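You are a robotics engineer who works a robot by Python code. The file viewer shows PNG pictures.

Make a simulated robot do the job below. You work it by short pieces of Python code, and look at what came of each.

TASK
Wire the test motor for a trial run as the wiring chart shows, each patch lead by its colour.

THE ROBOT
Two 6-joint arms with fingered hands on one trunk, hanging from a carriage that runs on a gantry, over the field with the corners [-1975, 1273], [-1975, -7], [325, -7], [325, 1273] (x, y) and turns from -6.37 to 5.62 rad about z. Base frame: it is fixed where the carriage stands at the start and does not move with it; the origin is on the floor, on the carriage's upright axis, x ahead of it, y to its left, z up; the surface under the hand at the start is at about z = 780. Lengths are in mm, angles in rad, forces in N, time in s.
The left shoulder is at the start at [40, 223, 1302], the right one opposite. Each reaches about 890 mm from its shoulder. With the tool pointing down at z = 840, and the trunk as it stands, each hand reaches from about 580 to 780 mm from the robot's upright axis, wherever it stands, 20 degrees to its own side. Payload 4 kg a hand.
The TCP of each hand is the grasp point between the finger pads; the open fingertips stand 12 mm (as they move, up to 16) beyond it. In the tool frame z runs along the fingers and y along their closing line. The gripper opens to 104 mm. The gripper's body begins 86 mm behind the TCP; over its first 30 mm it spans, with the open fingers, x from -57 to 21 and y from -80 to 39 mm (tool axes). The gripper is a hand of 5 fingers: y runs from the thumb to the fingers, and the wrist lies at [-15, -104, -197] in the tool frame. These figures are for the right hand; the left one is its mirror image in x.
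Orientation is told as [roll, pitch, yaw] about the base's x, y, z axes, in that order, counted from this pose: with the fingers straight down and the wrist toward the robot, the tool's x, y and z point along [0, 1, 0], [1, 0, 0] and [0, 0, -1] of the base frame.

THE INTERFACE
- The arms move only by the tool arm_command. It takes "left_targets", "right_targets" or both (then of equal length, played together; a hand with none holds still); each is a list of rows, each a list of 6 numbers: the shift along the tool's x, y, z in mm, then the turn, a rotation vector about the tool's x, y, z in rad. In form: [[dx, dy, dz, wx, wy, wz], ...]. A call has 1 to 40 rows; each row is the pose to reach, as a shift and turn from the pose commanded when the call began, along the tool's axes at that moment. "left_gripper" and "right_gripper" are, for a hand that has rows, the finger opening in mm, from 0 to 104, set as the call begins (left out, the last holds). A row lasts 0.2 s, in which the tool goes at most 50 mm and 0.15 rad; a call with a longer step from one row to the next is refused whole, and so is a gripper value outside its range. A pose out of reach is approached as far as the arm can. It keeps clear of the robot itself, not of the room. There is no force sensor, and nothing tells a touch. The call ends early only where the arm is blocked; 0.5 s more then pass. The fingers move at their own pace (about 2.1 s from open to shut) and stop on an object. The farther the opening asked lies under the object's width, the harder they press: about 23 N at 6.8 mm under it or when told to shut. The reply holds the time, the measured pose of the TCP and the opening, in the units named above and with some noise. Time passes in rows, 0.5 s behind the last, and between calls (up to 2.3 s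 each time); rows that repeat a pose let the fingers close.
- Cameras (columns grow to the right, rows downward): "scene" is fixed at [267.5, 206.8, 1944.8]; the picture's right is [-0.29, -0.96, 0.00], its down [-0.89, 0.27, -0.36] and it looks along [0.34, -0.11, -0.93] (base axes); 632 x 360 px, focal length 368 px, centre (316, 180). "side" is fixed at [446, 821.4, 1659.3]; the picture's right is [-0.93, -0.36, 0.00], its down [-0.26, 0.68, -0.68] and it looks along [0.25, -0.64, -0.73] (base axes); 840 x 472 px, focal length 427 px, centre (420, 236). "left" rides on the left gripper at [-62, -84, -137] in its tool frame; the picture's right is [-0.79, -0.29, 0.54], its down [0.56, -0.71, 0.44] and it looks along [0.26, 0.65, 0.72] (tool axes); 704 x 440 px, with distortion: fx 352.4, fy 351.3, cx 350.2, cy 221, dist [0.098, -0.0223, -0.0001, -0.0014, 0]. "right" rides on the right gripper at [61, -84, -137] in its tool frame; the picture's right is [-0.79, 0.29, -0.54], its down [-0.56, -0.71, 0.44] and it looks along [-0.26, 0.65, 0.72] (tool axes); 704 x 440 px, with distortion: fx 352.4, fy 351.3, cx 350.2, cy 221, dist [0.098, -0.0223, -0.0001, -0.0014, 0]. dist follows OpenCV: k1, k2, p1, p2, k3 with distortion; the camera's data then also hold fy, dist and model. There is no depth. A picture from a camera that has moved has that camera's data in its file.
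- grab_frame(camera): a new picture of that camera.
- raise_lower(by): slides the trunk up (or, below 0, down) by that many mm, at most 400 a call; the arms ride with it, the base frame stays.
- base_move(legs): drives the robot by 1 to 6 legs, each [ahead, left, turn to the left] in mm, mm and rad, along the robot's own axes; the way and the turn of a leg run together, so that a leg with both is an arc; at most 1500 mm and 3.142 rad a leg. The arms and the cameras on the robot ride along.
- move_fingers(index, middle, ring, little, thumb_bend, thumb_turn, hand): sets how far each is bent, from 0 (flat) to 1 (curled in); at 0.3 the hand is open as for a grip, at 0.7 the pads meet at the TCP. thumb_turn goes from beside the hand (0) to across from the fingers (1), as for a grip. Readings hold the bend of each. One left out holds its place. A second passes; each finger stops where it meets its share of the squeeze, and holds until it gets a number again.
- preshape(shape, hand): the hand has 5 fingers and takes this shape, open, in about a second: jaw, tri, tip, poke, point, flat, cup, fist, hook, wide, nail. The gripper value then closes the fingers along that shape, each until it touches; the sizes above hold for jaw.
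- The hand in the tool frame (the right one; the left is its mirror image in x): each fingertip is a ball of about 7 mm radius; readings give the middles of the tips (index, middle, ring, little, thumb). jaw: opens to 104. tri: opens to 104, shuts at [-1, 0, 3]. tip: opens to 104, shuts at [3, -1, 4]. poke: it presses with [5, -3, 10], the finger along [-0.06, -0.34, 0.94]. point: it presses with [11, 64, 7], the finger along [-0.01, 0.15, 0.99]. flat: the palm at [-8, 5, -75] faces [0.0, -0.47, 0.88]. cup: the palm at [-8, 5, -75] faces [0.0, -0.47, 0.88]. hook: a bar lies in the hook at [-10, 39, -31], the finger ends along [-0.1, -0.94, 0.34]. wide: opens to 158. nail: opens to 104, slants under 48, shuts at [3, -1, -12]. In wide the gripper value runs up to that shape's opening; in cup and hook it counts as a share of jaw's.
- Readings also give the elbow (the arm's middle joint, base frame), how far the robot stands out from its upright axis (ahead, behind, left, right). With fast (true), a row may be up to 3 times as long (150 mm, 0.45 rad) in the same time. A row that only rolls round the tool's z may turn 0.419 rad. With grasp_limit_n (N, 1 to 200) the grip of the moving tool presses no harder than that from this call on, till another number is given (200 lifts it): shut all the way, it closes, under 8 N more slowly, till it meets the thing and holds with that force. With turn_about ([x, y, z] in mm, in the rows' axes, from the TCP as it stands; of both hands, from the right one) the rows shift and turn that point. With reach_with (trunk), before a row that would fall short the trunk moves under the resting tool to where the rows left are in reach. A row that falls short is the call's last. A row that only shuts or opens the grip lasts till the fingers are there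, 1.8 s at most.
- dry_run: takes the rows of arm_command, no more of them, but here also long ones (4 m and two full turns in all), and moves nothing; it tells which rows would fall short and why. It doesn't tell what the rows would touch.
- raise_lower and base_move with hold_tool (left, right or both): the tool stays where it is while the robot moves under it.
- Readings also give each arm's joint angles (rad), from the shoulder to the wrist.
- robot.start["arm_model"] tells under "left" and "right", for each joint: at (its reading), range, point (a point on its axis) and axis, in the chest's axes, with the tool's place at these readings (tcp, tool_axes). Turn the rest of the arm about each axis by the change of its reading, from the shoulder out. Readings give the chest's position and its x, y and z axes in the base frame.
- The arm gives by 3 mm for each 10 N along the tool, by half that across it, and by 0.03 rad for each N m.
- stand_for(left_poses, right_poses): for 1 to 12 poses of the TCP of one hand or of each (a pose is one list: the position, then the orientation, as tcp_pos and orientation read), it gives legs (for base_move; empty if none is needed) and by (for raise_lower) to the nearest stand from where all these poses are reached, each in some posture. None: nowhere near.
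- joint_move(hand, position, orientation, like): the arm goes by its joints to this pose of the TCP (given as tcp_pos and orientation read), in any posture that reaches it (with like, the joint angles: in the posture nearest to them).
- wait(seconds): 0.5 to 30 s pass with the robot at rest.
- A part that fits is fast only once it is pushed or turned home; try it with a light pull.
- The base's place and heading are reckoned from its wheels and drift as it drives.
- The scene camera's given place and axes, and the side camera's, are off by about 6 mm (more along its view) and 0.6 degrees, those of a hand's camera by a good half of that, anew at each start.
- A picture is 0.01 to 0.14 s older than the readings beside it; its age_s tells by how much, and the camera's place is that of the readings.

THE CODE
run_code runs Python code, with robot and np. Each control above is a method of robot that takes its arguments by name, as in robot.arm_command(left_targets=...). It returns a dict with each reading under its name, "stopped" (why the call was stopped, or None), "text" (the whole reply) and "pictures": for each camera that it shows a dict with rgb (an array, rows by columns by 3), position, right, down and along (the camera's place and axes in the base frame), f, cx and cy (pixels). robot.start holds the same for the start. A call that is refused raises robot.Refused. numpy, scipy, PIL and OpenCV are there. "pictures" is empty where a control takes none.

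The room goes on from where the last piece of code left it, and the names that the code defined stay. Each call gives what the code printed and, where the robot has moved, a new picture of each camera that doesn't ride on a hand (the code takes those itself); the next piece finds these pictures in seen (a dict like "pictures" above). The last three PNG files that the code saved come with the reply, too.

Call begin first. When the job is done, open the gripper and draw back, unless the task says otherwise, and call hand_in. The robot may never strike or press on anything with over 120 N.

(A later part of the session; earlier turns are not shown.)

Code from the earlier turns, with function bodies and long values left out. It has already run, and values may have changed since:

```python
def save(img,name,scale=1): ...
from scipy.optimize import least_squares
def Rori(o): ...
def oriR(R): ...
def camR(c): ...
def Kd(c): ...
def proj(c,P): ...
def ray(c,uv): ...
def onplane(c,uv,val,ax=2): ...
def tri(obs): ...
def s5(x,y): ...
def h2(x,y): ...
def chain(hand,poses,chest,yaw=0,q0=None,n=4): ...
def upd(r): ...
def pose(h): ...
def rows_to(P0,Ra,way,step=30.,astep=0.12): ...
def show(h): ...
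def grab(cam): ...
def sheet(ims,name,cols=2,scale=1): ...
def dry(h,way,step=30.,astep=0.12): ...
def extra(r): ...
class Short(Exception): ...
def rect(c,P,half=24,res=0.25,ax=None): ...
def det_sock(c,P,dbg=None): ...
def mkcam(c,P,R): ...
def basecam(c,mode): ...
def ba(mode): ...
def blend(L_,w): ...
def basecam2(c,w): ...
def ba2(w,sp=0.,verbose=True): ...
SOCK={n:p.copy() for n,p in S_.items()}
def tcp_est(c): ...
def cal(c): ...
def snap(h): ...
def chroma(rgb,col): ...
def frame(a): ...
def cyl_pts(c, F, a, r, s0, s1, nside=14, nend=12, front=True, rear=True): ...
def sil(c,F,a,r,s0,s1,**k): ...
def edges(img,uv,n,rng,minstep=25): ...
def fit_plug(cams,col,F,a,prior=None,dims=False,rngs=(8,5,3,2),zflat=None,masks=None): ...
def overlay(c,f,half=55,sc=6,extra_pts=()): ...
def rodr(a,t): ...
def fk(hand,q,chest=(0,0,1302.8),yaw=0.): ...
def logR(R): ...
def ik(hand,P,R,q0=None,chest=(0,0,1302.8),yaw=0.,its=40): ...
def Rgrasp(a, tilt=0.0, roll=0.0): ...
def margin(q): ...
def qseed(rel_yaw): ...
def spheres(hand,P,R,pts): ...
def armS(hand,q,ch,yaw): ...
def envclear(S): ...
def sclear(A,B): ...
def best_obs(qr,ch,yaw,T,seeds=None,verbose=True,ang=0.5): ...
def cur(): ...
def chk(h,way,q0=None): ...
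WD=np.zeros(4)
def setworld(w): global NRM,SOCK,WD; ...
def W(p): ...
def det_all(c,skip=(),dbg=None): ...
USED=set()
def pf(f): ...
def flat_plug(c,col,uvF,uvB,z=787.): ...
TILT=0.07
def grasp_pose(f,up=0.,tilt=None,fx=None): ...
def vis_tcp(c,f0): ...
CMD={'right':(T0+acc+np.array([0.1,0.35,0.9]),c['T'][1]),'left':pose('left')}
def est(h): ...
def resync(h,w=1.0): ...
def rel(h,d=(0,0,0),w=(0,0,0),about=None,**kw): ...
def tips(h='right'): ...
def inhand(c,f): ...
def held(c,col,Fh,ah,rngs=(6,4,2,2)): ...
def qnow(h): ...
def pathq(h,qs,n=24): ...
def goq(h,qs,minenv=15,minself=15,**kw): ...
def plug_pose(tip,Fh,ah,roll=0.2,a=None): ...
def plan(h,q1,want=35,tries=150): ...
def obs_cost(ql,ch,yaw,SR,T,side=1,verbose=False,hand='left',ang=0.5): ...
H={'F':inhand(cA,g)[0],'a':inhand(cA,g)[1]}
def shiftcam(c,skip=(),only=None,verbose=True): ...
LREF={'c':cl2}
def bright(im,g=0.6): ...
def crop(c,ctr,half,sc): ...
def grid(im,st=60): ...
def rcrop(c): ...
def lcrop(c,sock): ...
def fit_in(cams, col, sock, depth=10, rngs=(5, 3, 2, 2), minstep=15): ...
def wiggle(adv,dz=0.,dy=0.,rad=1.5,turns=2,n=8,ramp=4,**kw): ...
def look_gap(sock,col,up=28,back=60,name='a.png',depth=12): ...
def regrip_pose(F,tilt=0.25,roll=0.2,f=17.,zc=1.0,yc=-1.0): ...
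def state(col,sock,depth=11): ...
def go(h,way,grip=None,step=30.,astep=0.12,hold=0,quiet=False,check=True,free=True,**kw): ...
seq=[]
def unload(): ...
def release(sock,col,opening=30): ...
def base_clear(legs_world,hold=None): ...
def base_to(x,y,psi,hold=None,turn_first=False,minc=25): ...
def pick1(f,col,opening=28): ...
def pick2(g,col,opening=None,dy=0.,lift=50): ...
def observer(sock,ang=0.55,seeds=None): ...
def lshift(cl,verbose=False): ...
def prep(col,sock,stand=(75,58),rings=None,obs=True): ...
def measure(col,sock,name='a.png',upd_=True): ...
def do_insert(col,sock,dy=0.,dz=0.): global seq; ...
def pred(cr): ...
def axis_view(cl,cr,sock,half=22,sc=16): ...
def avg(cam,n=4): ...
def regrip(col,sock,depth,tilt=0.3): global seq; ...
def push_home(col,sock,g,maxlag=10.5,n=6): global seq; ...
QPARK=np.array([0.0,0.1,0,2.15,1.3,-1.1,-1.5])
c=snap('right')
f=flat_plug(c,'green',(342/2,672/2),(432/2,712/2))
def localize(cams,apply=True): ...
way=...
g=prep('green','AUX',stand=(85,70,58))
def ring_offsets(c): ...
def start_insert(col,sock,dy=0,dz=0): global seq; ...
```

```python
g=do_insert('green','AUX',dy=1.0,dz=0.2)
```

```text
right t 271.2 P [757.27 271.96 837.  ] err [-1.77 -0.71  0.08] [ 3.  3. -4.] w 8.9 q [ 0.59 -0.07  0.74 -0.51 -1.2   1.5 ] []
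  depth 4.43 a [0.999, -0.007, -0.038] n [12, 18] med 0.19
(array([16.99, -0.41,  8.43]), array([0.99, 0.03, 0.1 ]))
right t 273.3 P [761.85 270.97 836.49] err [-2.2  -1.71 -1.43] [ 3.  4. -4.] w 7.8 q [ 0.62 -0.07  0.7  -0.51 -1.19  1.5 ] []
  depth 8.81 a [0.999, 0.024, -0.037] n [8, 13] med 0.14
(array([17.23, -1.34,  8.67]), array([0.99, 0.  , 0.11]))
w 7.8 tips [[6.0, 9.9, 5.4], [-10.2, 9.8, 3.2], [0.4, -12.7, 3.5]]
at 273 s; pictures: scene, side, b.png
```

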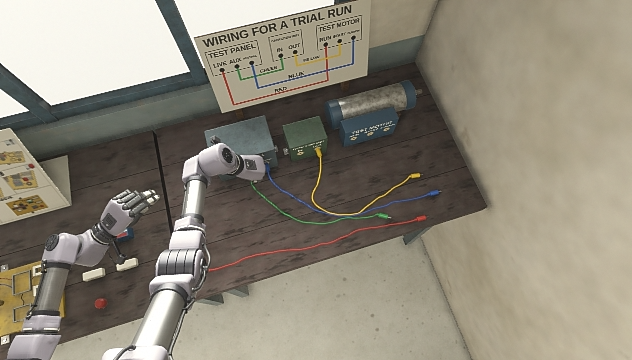

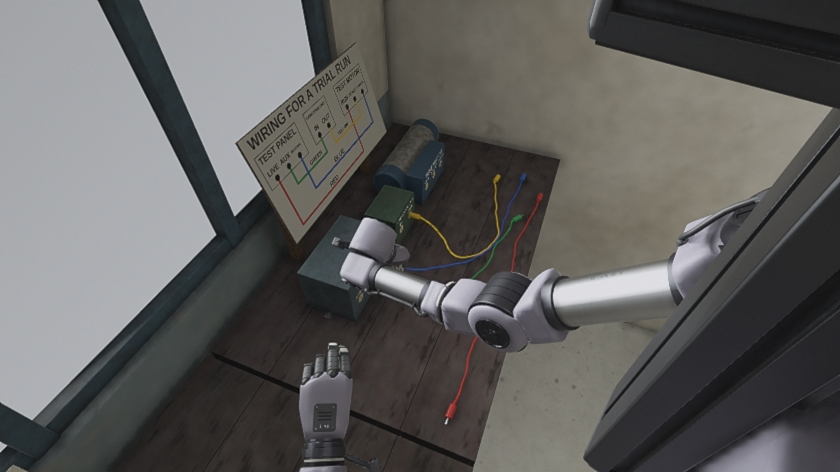

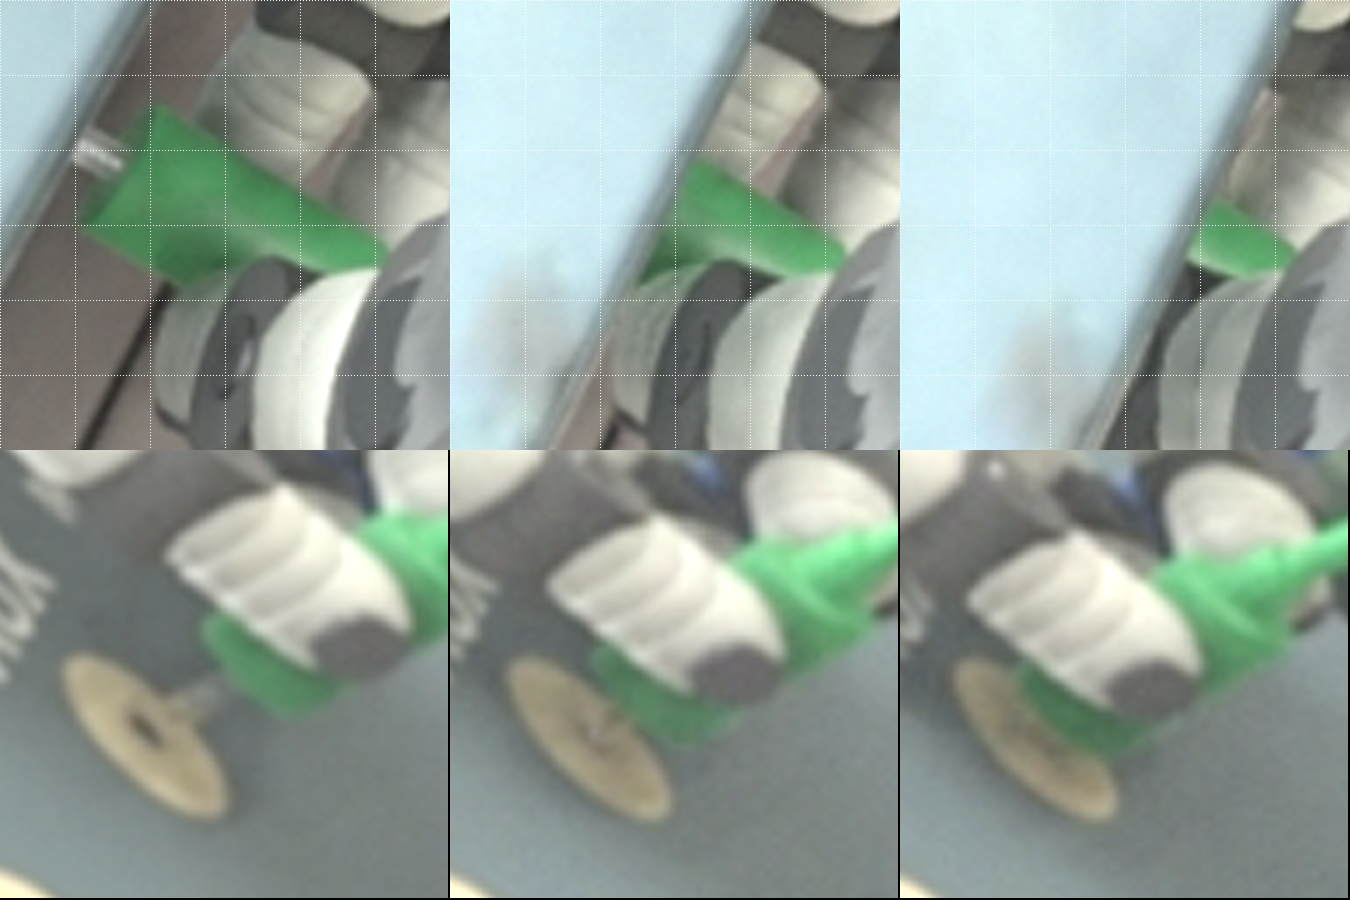

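```python
def push_home(col,sock,g,maxlag=9.5,n=6,need=5.2):
    global seq
    seq=[]
    rel('right',grip=0,hold=2,grasp_limit_n=200,free=False); tips(); g=state(col,sock,g['depth']); x0=seq[-1][0]['T'][0]@NRM
    for i in range(n):
        rel('right',NRM*3+np.array([0,0,1.1+np.clip(20*g['a'][2],-0.7,0.5)]),step=1,hold=2,free=False); g=state(col,sock,g['depth']+0.7)
        lag=(CMD['right'][0]-est('right')[0])@NRM; adv=seq[-1][0]['T'][0]@NRM-x0; print('  lag',lag.round(1),'adv',adv.round(1))
        if (adv>need and lag>5.0) or lag>maxlag: break
    tips(); sheet([rcrop(a) for a,b in seq[-3:]]+[lcrop(b,sock) for a,b in seq[-3:]],'c.png',3); return g
rel('right',NRM*1.5+np.array([0,0,0.2]),step=1,hold=1,free=False)
g=regrip('green','AUX',9.2)
assert 7<g['depth']<12 and g['a'][0]>0.99
g=push_home('green','AUX',g)
```

```text
right t 274.0 P [761.96 272.58 836.84] err [-3.59 -0.09 -1.28] [ 3.  6. -4.] w 7.7 q [ 0.62 -0.07  0.7  -0.51 -1.19  1.51] []
right t 274.9 P [761.47 271.28 835.01] err [-0.78 -1.31 -1.94] [ 3.  3. -4.] w 7.6 q [ 0.61 -0.07  0.7  -0.51 -1.19  1.51] []
right t 276.7 P [764.8  272.99 836.06] err [ 2.55  0.4  -0.89] [ 4. -1. -2.] w 29.2 q [ 0.62 -0.07  0.7  -0.51 -1.18  1.51] []
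right t 278.2 P [758.6  272.23 854.81] err [ 0.62 -0.39  0.51] [-1.  2.  1.] w 29.2 q [ 0.42 -0.07  1.05 -0.48 -1.14  1.57] []
  depth 9.21 a [1.0, 0.001, 0.012] n [48, 45] med 0.23
right t 279.3 P [761.94 272.74 834.53] err [-0.04  0.12  2.23] [-1.  2.  1.] w 29.2 q [ 0.45 -0.06  0.94 -0.5  -1.07  1.61] []
  depth 8.7 a [0.999, -0.038, 0.004] n [50, 16] med 0.21
(array([15.54, -0.74, 10.15]), array([0.96, 0.04, 0.28]))
right t 281.7 P [762.14 272.87 834.72] err [0.19 0.22 1.64] [-1.  1.  1.] w 6.8 q [ 0.45 -0.06  0.94 -0.5  -1.07  1.61] []
w 6.8 tips [[5.6, 11.0, 3.8], [-9.8, 11.8, 3.6], [-1.6, -10.8, 3.0]]
  depth 8.48 a [1.0, 0.008, 0.023] n [21, 16] med 0.17
right t 283.0 P [762.6  271.56 833.9 ] err [-2.34 -1.09 -0.75] [-1.  2.  0.] w 6.8 q [ 0.45 -0.06  0.93 -0.5  -1.06  1.61] []
  depth 8.72 a [0.997, 0.053, 0.053] n [27, 17] med 0.27
  lag 2.3 adv 0.8
right t 284.3 P [762.09 272.03 834.49] err [-5.85 -0.61 -1.76] [-1.  9.  1.] w 6.8 q [ 0.46 -0.07  0.92 -0.5  -1.07  1.61] []
  depth 8.54 a [0.998, 0.047, 0.044] n [21, 14] med 0.38
  lag 5.9 adv 0.9
right t 285.8 P [763.8  272.1  834.81] err [-7.14 -0.54 -3.04] [-2. 13. -0.] w 6.8 q [ 0.47 -0.07  0.91 -0.5  -1.07  1.61] []
  depth 10.11 a [0.999, 0.039, 0.028] n [20, 15] med 0.21
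  lag 7.1 adv 2.6
right t 287.1 P [764.83 272.25 835.72] err [-9.11 -0.39 -3.73] [-2. 14. -0.] w 6.8 q [ 0.47 -0.07  0.91 -0.5  -1.07  1.61] []
  depth 10.92 a [1.0, 0.029, -0.011] n [23, 14] med 0.25
  lag 9.1 adv 3.1
right t 288.4 P [768.89 272.35 836.16] err [-8.05 -0.29 -4.18] [-0. 14.  1.] w 6.4 q [ 0.49 -0.07  0.89 -0.5  -1.07  1.62] []
  depth 11.43 a [1.0, 0.026, -0.009] n [15, 11] med 0.18
  lag 8.0 adv 7.0
w 6.4 tips [[5.6, 11.0, 3.8], [-9.8, 11.8, 3.6], [0.1, -10.2, 2.5]]
at 288 s; pictures: scene, side, b.png, c.png
```

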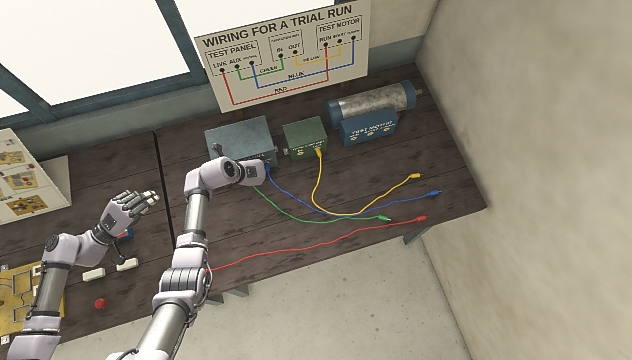

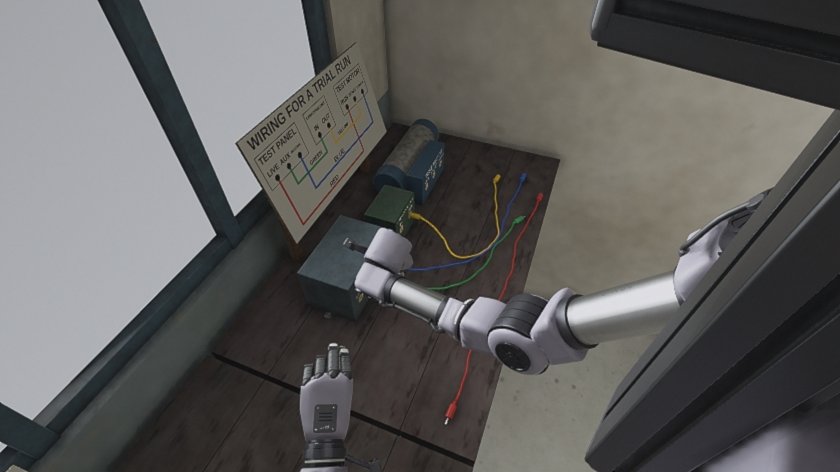

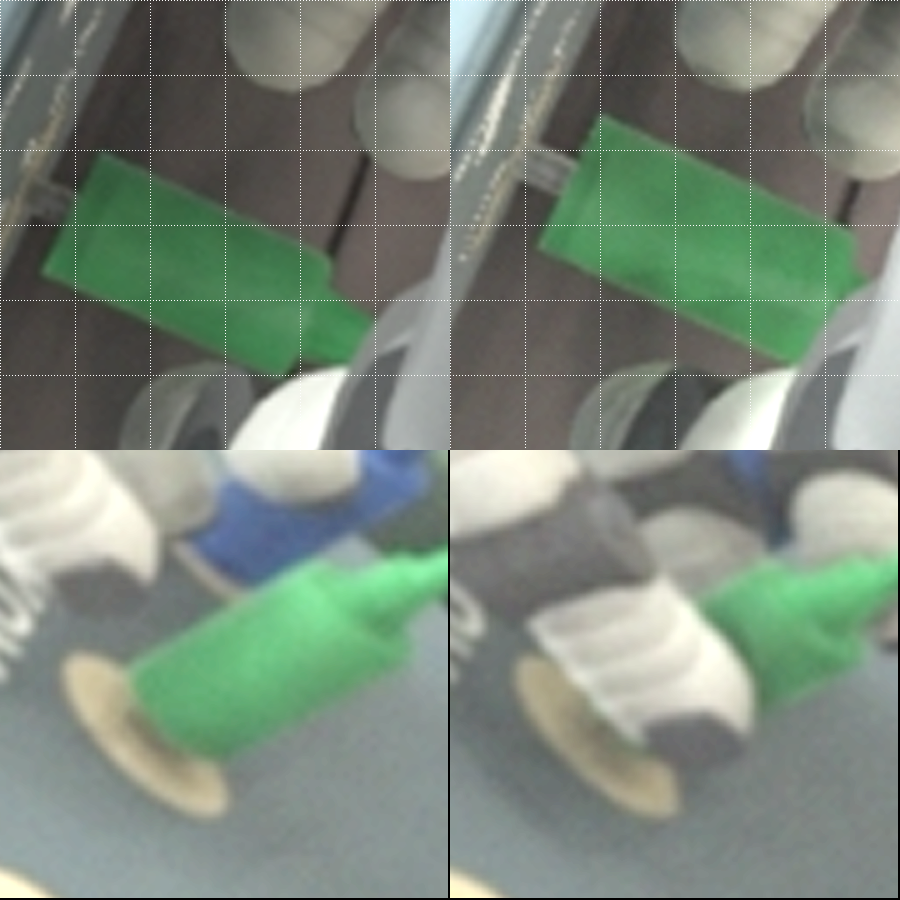

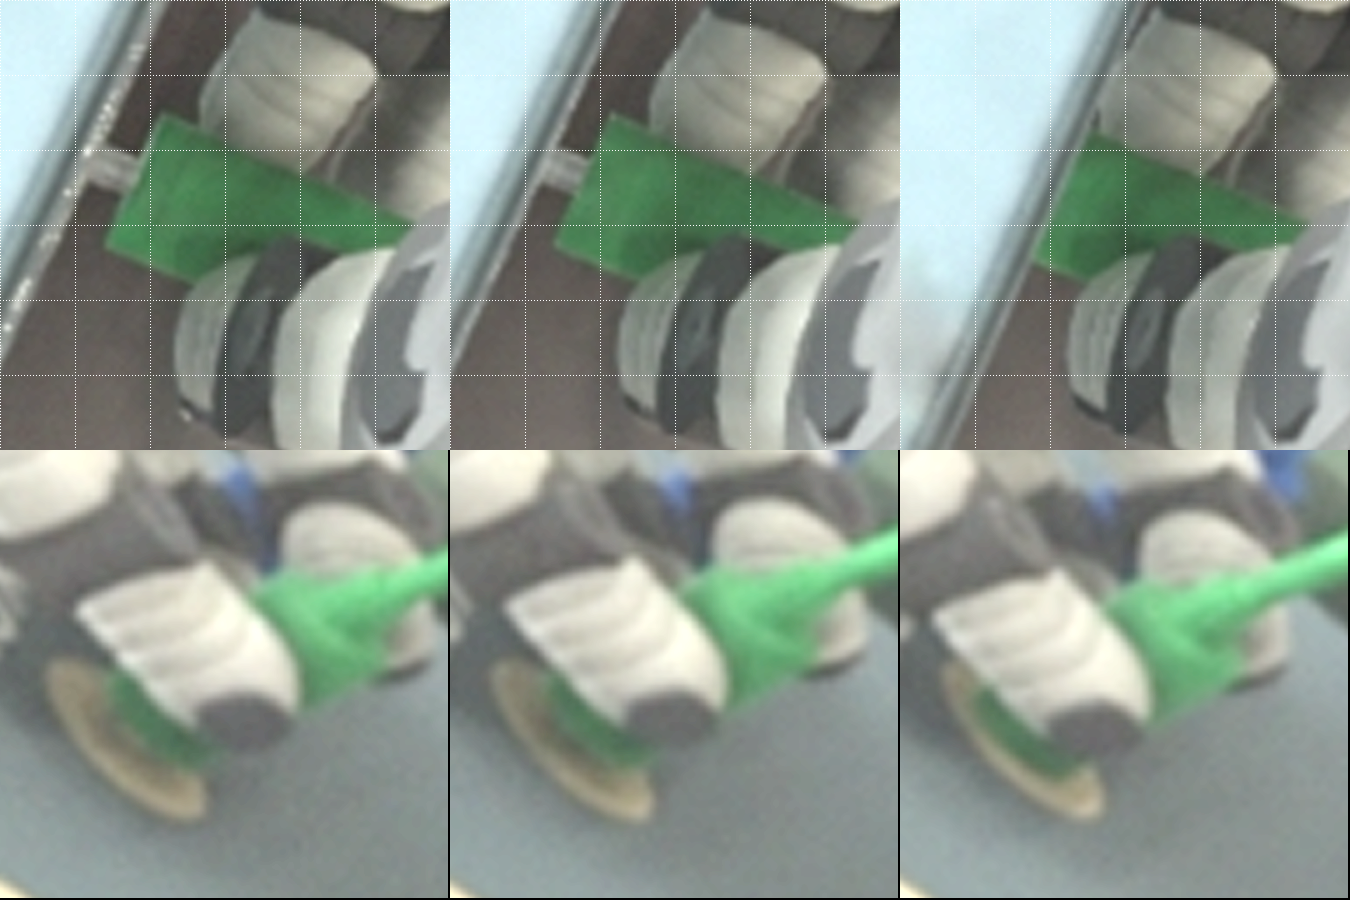

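```python
g2=release('AUX','green'); USED.add('AUX')
qs=plan('left',QPARK,tries=60); goq('left',qs)
go('right',[((660,290,915),Rgrasp(NRM,TILT,0.2)),((600,330,915),Rori((0.07,0,-0.5)))],step=20)
base_to(255,785,-0.28)
way=[((535,450,875),Rori((0.07,0,0)))]; chk('right',way+[((505,490,791),Rori((0.07,0,0)))]); go('right',way,hold=1); c=snap('right')
save(c['rgb'],'b.png',2)
```

```text
right t 289.7 P [767.31 272.77 835.23] err [-2.23  0.4  -1.26] [-1.  3.  4.] w 6.4 q [ 0.47 -0.07  0.91 -0.5  -1.06  1.61] []
right t 291.5 P [768.17 272.69 835.07] err [-1.37  0.31 -1.42] [-1.  2.  1.] w 31.3 q [ 0.47 -0.07  0.9  -0.5  -1.06  1.62] []
right t 292.9 P [758.91 271.51 864.21] err [ 0.06 -1.02  0.42] [-0.  0.  1.] w 31.3 q [ 0.42 -0.07  1.08 -0.47 -1.17  1.55] []
right t 293.9 P [729.46 271.74 861.82] err [-0.29  1.5   0.41] [ 2. -4. -2.] w 31.3 q [ 0.47 -0.07  1.03 -0.48 -1.35  1.42] []
cam [ -4.11  50.96 190.21]
  depth 13.54 a [1.0, 0.004, -0.006] n [47, 46] med 0.17
F [784.3  273.95 829.01] a [1.0, -0.006, -0.018] n [35, 15] med 0.17 rb 7.0
front-socket [-0.45 -0.26 -0.4 ]
path clear env 45 self 86 7
left t 295.9 P [ 756.54  660.02 1098.29] err [ 1.46  1.87 -0.22] [ 2. -4. -3.] w 8.0 q [ 0.    0.12  2.15  1.31 -1.09 -1.5 ] []
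right t 299.4 P [600.96 327.1  914.99] err [ 0.96 -2.9  -0.01] [-8.  5.  4.] w 31.3 q [-0.12 -0.01  1.98 -0.1  -1.22  0.24] []
base clearance {'left': np.float64(29.622502751061184), 'right': np.float64(102.68008715399787)}
base (array([ 254.7,  784. , 1391.3]), np.float64(-0.2754700350960799)) []
  q [-0.34  0.08  2.09  0.29 -1.14 -0.24] e 0.0 elb [ 142.  555. 1058.] wr [ 431.  421. 1071.] env 81.0 (np.int64(0), np.int64(7))
  q [-0.42 -0.04  1.9   0.26 -0.88 -0.39] e 0.0 elb [ 127.  604. 1065.] wr [401. 461. 987.] env -3.0 (np.int64(0), np.int64(7))
right t 302.4 P [532.08 449.76 873.73] err [-2.92 -0.24 -1.27] [-1. -3.  6.] w 31.3 q [-0.35  0.09  2.1   0.3  -1.13 -0.24] []
at 302 s; pictures: scene, side, a.png, b.png
```

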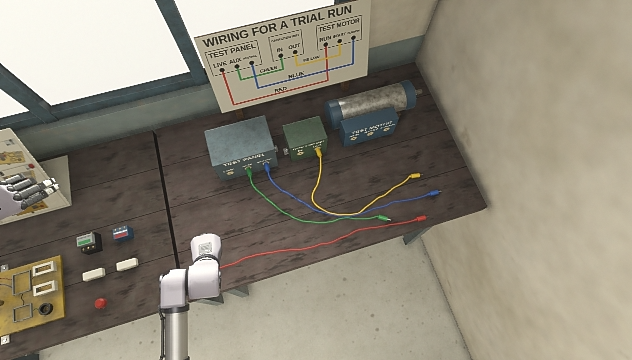

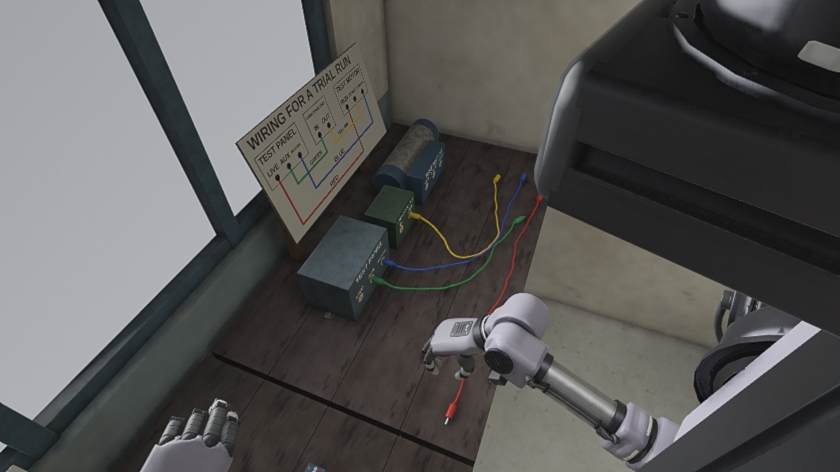

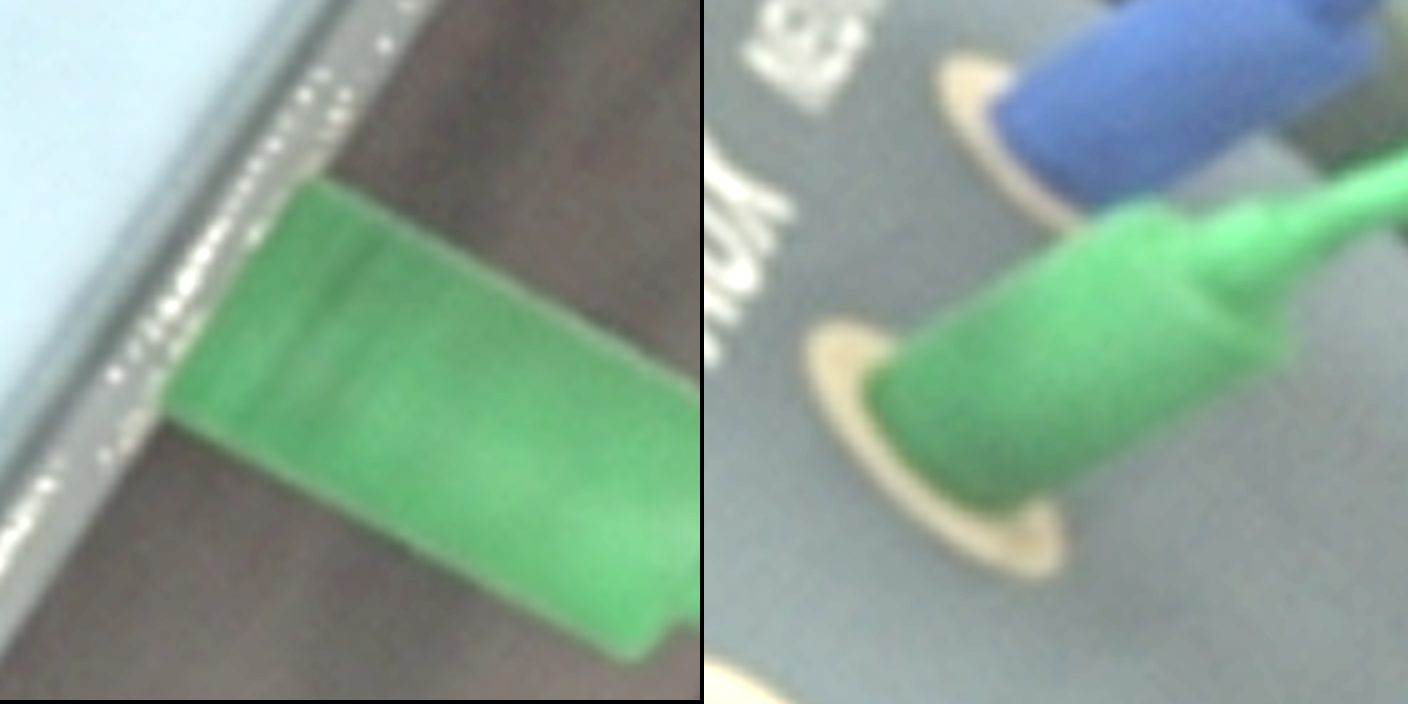

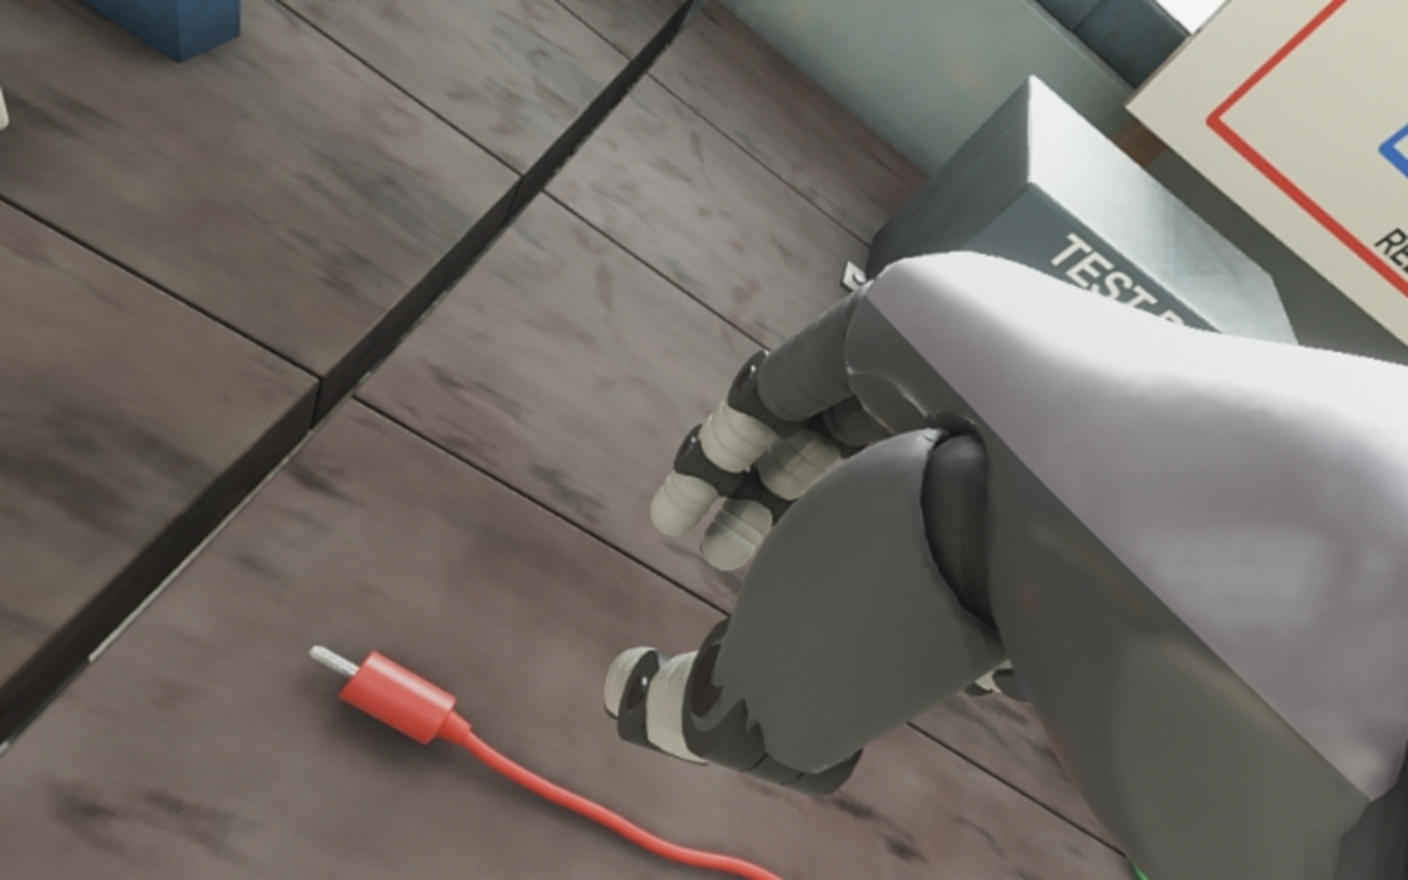

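```python
f=flat_plug(c,'red',(355/2,675/2),(443/2,720/2)); pf(f)
g=pick1(f,'red',28)
assert g['med']<0.4 and abs(g['F']-f['F']).max()<3
c5=pick2(g,'red')
way=[((580,505,850),Rgrasp((0.4,0.92,0),TILT,0.05)),((660,480,845),Rgrasp((0.8,0.6,0),TILT,0.1))]
o=chk('right',way)
```

```text
F [507.33 503.01 787.01] a [0.058, 0.998, 0.0] n [48] med 0.18 rb 7.0
  q [-0.44 -0.06  2.01  0.19 -0.96 -0.3 ] e 0.0 elb [ 123.  612. 1068.] wr [ 400.  464. 1022.] env 33.0 (np.int64(0), np.int64(7))
right t 303.5 P [504.33 486.97 824.72] err [-2.03  0.44 -1.88] [ 1. -4. -1.] w 29.1 q [-0.45 -0.06  2.01  0.2  -0.95 -0.3 ] []
F [507.44 503.52 787.  ] a [0.059, 0.998, -0.0] n [36] med 0.17 rb 7.0
right t 304.4 P [505.76 487.9  801.4 ] err [-0.69  0.85  0.8 ] [ 2. -3. -2.] w 29.1 q [-0.43 -0.05  1.93  0.21 -0.89 -0.31] []
F [507.42 503.57 786.99] a [0.067, 0.998, 0.0] n [44] med 0.15 rb 7.0
(array([14.42,  0.63, 15.71]), array([1.  , 0.01, 0.07]))
right t 305.7 P [506.92 486.17 792.37] err [ 0.6  -0.95  2.07] [-7. -1. -3.] w 29.1 q [-0.42 -0.06  1.89  0.19 -0.85 -0.31] []
w 29.1 tips [[6.2, 21.2, 4.3], [-10.4, 20.7, 4.8], [-0.4, -22.3, 3.5]]
right t 307.4 P [506.67 486.02 792.32] err [ 0.35 -1.1   2.02] [-6. -1. -3.] w 8.6 q [-0.42 -0.06  1.89  0.19 -0.85 -0.31] []
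w 8.6 tips [[7.8, 12.4, 4.1], [-10.4, 11.0, 4.0], [0.3, -11.8, 3.4]]
F [508.12 502.76 787.  ] a [0.106, 0.994, 0.0] n [30] med 0.11 rb 7.0
{'F': array([15.99,  0.34,  6.62]), 'a': array([1.  , 0.04, 0.06])}
right t 308.8 P [507.55 486.62 810.47] err [ 1.23 -0.5   0.18] [-6. -1. -2.] w 8.0 q [-0.43 -0.07  1.96  0.18 -0.91 -0.3 ] []
right t 309.9 P [507.47 487.52 841.32] err [1.15 0.4  1.02] [-5. -0. -3.] w 8.0 q [-0.45 -0.08  2.06  0.16 -1.   -0.29] []
w 8.0 tips [[5.9, 11.3, 4.1], [-10.4, 11.0, 4.0], [0.3, -11.8, 3.4]]
  q [-0.25 -0.32  1.88 -0.27 -1.02  0.05] e 0.0 elb [ 213.  679. 1067.] wr [ 482.  516. 1051.] env 56.0 (np.int64(0), np.int64(7))
  q [ 0.03 -0.33  1.52 -0.65 -1.09  0.78] e 0.0 elb [ 301.  657. 1067.] wr [ 586.  530. 1050.] env 50.0 (np.int64(0), np.int64(7))
at 310 s; pictures: scene, side, a.png
```

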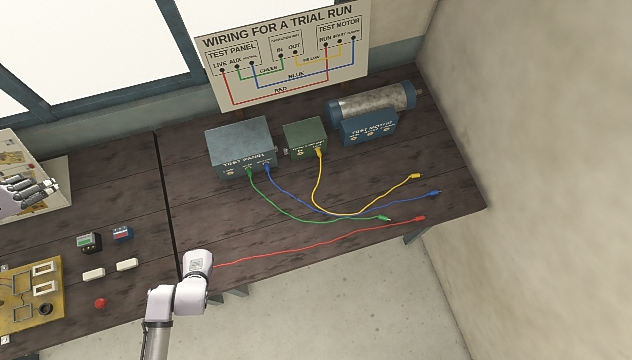

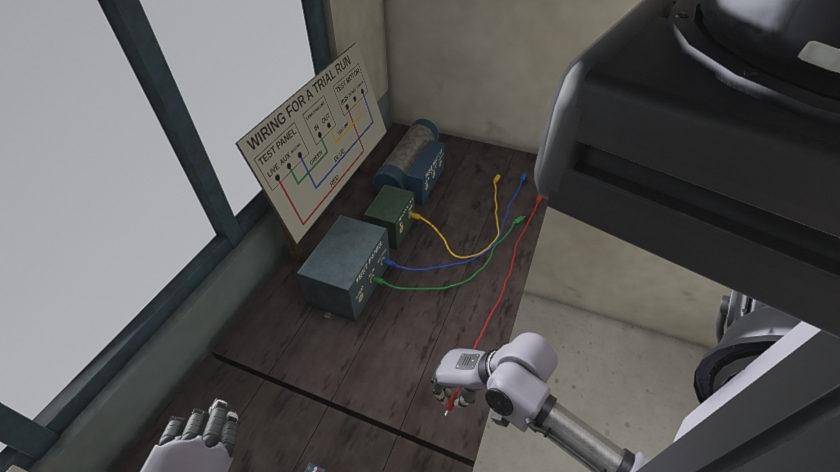

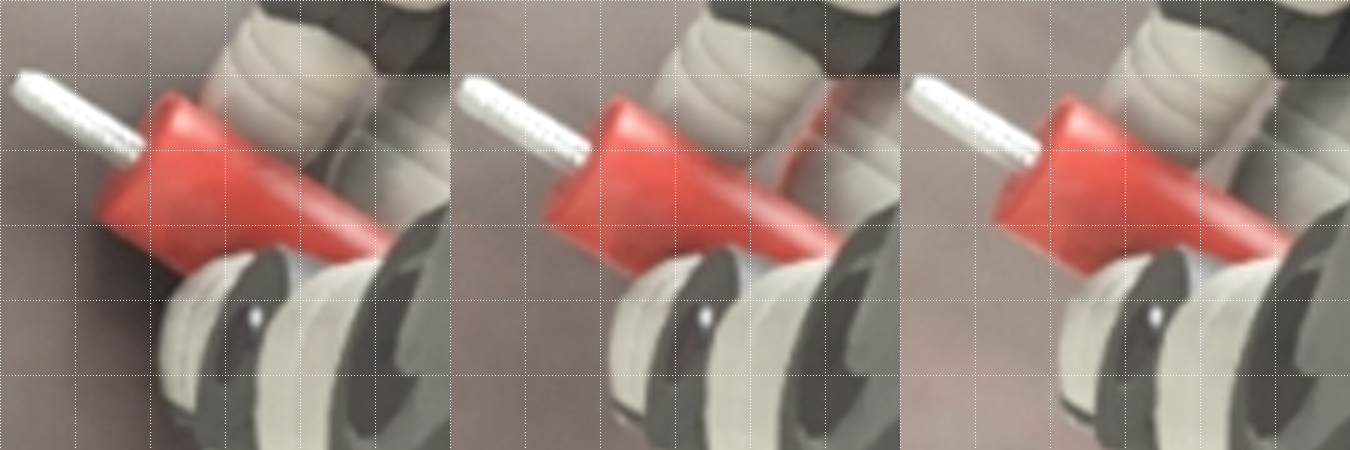

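```python
way=[((580,468,850),Rgrasp((0.35,0.94,0),TILT,0.05)),((670,425,845),Rgrasp((0.75,0.66,0),TILT,0.1)),((705,385,840),Rgrasp((0.95,0.3,0),TILT,0.2))]
o=chk('right',way); go('right',way,step=15,astep=0.08,hold=1); c=snap('right'); save(c['rgb'],'a.png',1.5)
```

```text
q [-0.22 -0.17  1.89 -0.12 -1.07  0.04] e 0.0 elb [ 206.  629. 1054.] wr [ 481.  474. 1051.] env 56.0 (np.int64(0), np.int64(7))
  q [ 0.09 -0.18  1.5  -0.45 -1.11  0.68] e 0.0 elb [ 308.  602. 1057.] wr [ 593.  469. 1050.] env 50.0 (np.int64(0), np.int64(7))
  q [ 0.31 -0.12  1.21 -0.48 -1.25  1.13] e 0.0 elb [ 372.  562. 1075.] wr [ 659.  437. 1053.] env 42.0 (np.int64(0), np.int64(0))
right t 314.2 P [706.61 384.96 839.53] err [ 1.61 -0.04 -0.47] [-3. -3. -2.] w 7.9 q [ 0.31 -0.12  1.2  -0.48 -1.25  1.13] []
at 314 s; pictures: scene, side, a.png
```

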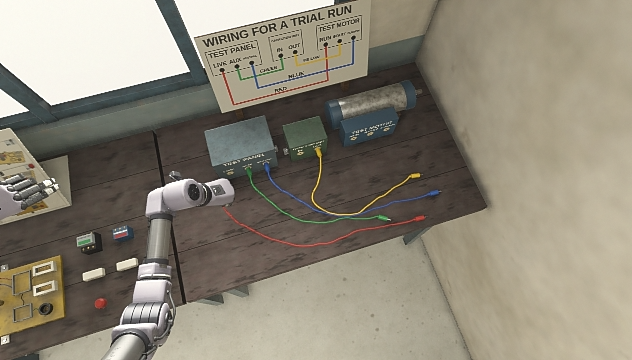

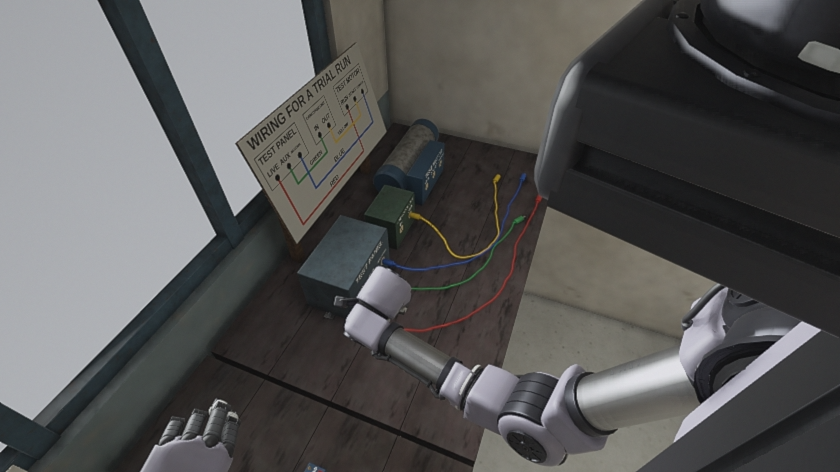

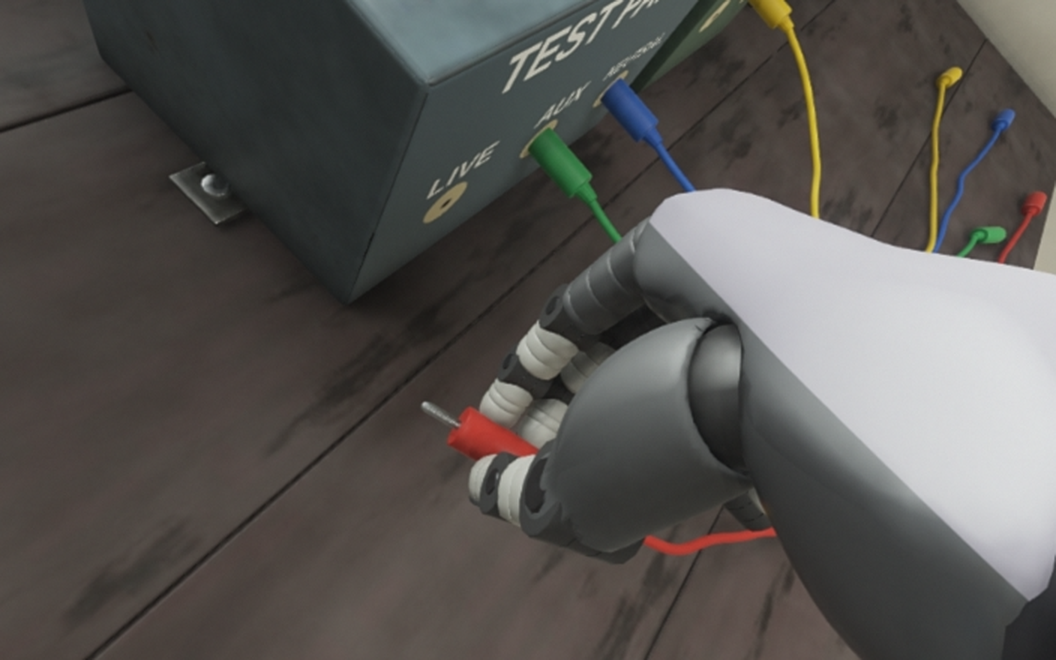

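```python
Vs=[c]; ring_offsets(c)
for P,a in [((708,365,838),(0.96,0.28,0)),((708,350,838),(0.98,0.2,0))]:
    go('right',(P,Rgrasp(a,TILT,0.2)),step=10,hold=1); Vs.append(snap('right')); ring_offsets(Vs[-1])
localize(Vs)
go('right',plug_pose(SOCK['LIVE']-NRM*24,H['F'],H['a']),step=10,astep=0.06,hold=1)
cl=observer('LIVE')
cl=shiftcam(snap('left')); LREF['c']=cl; LREF['rings']=['LIVE']; save(cl['rgb'],'b.png',1.5)
g,cr,cl=measure('red','LIVE','a.png')
```

```text
LIVE at z [-0.47 -0.7   0.  ]
   IN at z [-0.09 -0.23  0.  ]
right t 315.4 P [707.89 365.22 837.38] err [-0.11  0.22 -0.62] [-0.  6. -1.] w 7.9 q [ 0.35 -0.08  1.16 -0.45 -1.24  1.15] []
   LIVE at z [-1.03 -0.54  0.  ]
   IN at z [-0.92  0.24  0.  ]
right t 316.2 P [708.63 350.39 837.82] err [ 0.63  0.39 -0.18] [-0.  4.  3.] w 7.9 q [ 0.37 -0.06  1.12 -0.45 -1.26  1.22] []
   LIVE at z [-0.46 -0.96  0.  ]
world [-0.48 -0.24 -0.05] 0.0001 rms 0.41 [['LIVE', 'IN'], ['LIVE', 'IN'], ['LIVE']]
right t 317.4 P [730.33 332.09 835.15] err [0.48 0.07 0.45] [ 1. -2.  2.] w 7.9 q [ 0.49 -0.04  0.91 -0.47 -1.24  1.42] []
  d 447.0 u [ 0.42 -0.88 -0.21] px 600.0 340.0 env 41.0 self 89.0 ql [-0.08 -0.18  1.58  1.79 -0.93 -2.1 ] P [707. 613. 967.] C [587. 728. 925.] o [ 0.55 -1.15 -1.6 ]
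path clear env 41 self 87 10
left t 320.0 P [705.55 613.21 966.19] err [-1.63 -0.12 -0.94] [ 2. -0. -0.] w 8.0 q [-0.09 -0.18  1.59  1.79 -0.93 -2.1 ] []
no rings
no rings
tip-sock [-21.96   0.74  -2.49] a [1.0, -0.012, -0.015] n [23, 34] med 0.22 inhand [16.88  0.73  9.62] [0.996, 0.056, 0.076] T-cmd [0.85 0.58 0.56]
at 320 s; pictures: scene, side, b.png, a.png
```

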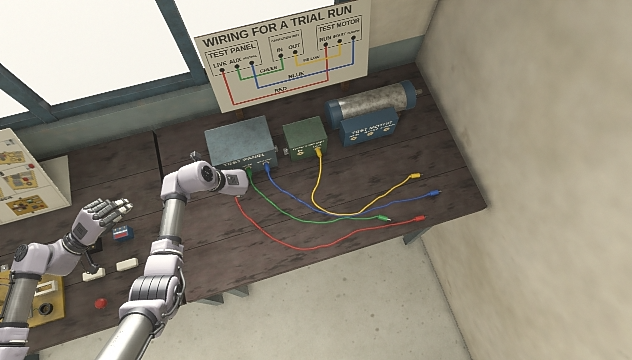

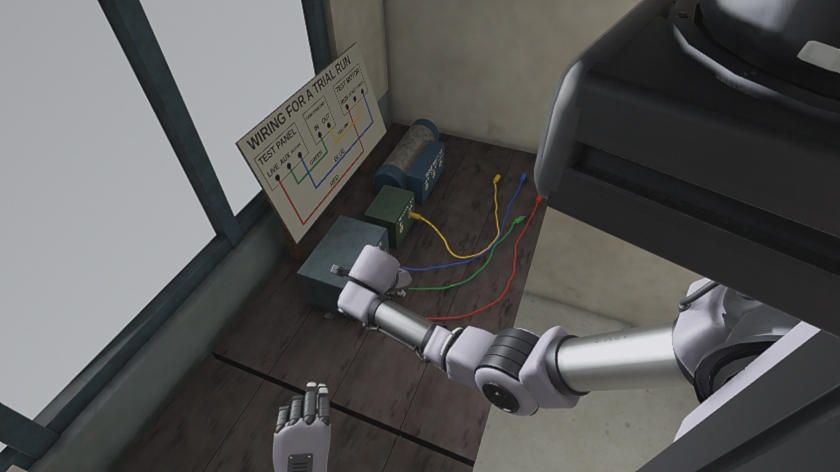

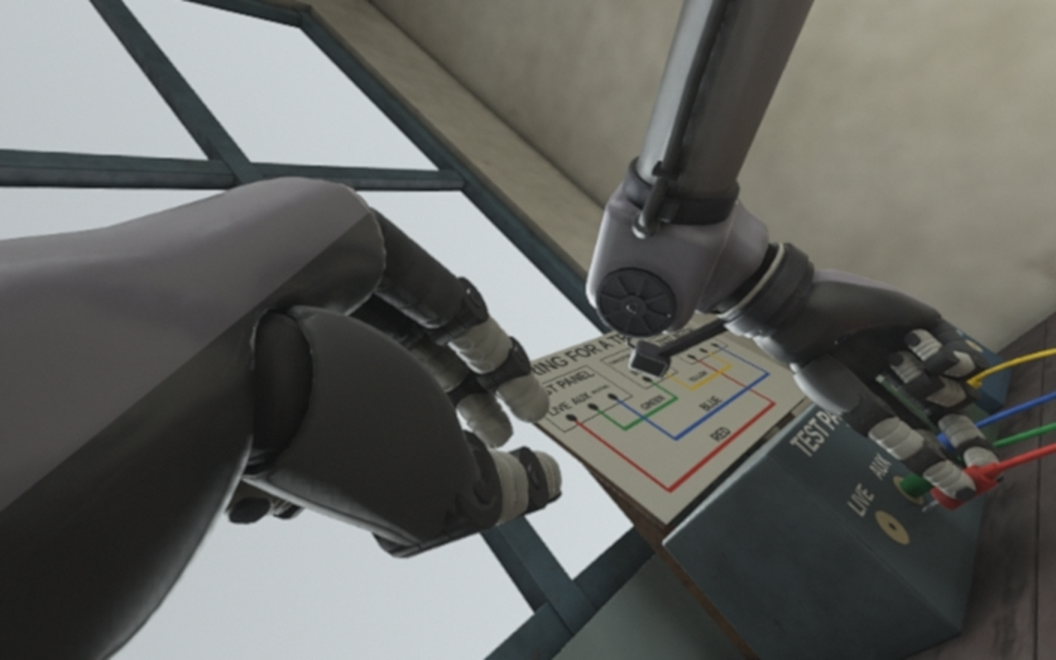

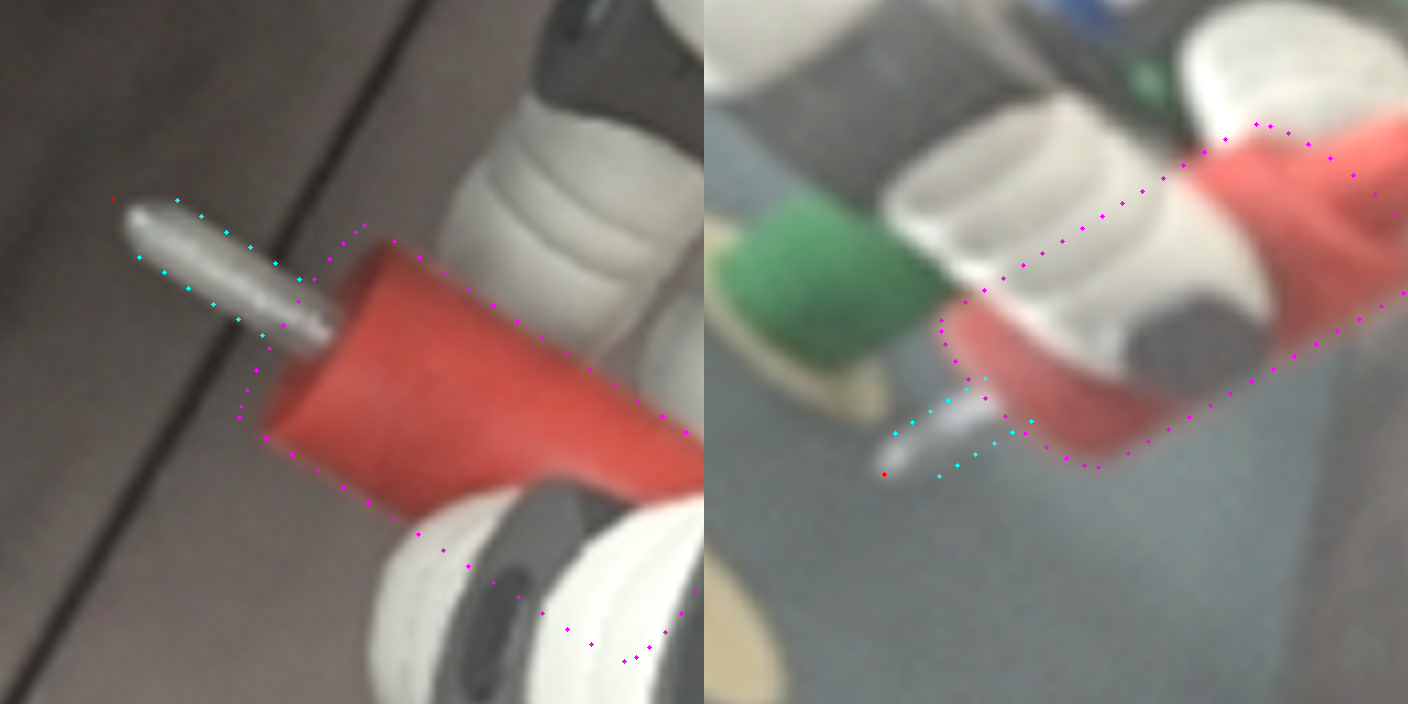

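```python
_rect=rect
def rect(c,P,half=24,res=0.25,ax=None):
    im,g=_rect(c,P,half,res,ax); n=im.shape[0]; m=np.percentile(im[n//4:3*n//4,n//4:3*n//4,0],80)
    if 40<m<165: im=np.clip(im.astype(np.float32)*165/m,0,255).astype(np.uint8)
    return im,g
cl=shiftcam(snap('left')); LREF['c']=cl
H['F'],H['a']=np.array([15.5,0.2,7.2]),np.array([1,0.04,0.07])
g,cr,cl=measure('red','LIVE','a.png')
```

```text
cam fix ['LIVE'] [-0.11 -0.17  0.56 -1.51 -0.56 -0.48] [-0. -0.]
tip-sock [-23.     1.46  -1.  ] a [1.0, -0.009, -0.018] n [25, 34] med 0.24 inhand [15.97 -0.27  8.2 ] [0.995, 0.054, 0.079] T-cmd [0.85 0.58 0.56]
at 320 s; pictures: a.png
```

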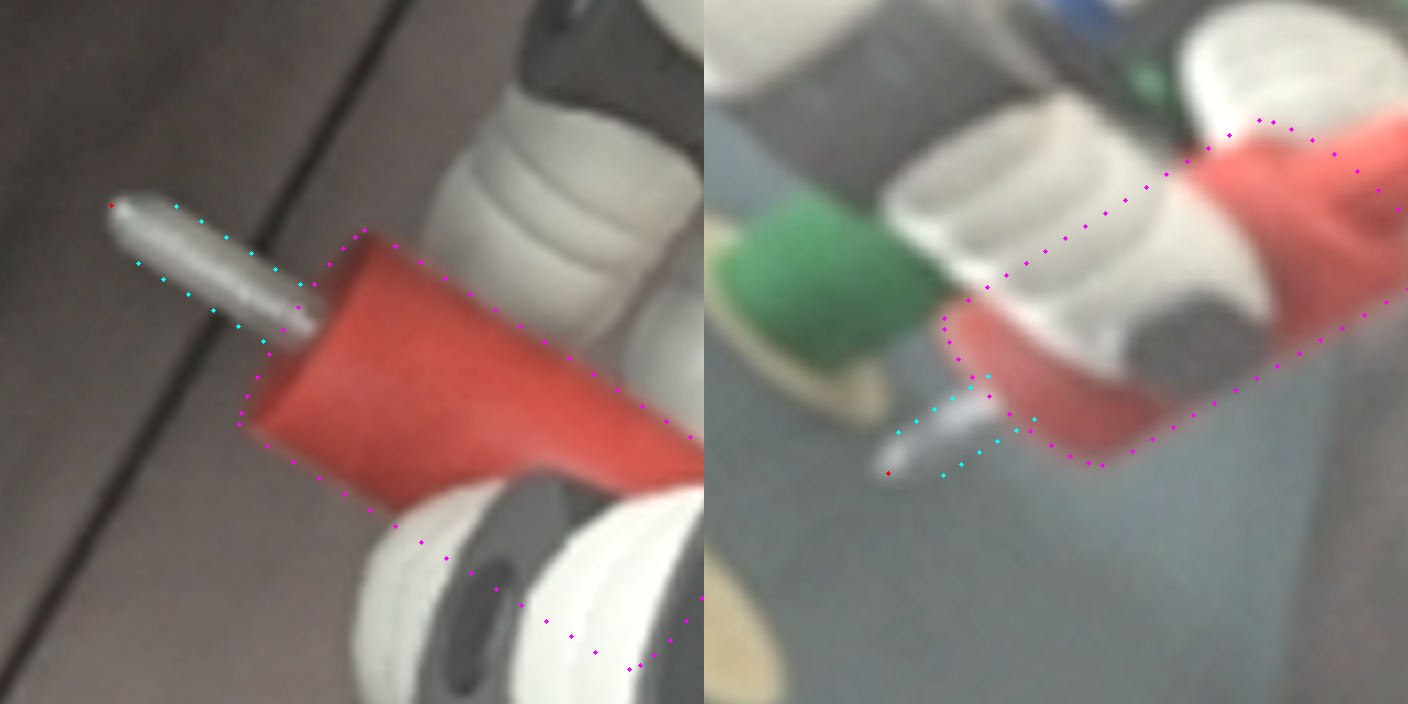

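```python
LREF['rings']=['none']
def lshift(cl,verbose=False):
    c=mkcam(cl,LREF['c']['position'],camR(LREF['c']))
    if LREF['rings']==['none']: return c
    return shiftcam(c,only=LREF['rings'],verbose=verbose)
start_insert('red','LIVE')
```

```text
right t 321.0 P [750.26 331.86 835.26] err [ 0.56  0.98 -0.56] [-3.  5.  0.] w 7.9 q [ 0.55 -0.05  0.81 -0.48 -1.19  1.44] []
pred tip [-3.09  1.27 -0.21]
at 321 s; pictures: scene, side, a.png, b.png
```

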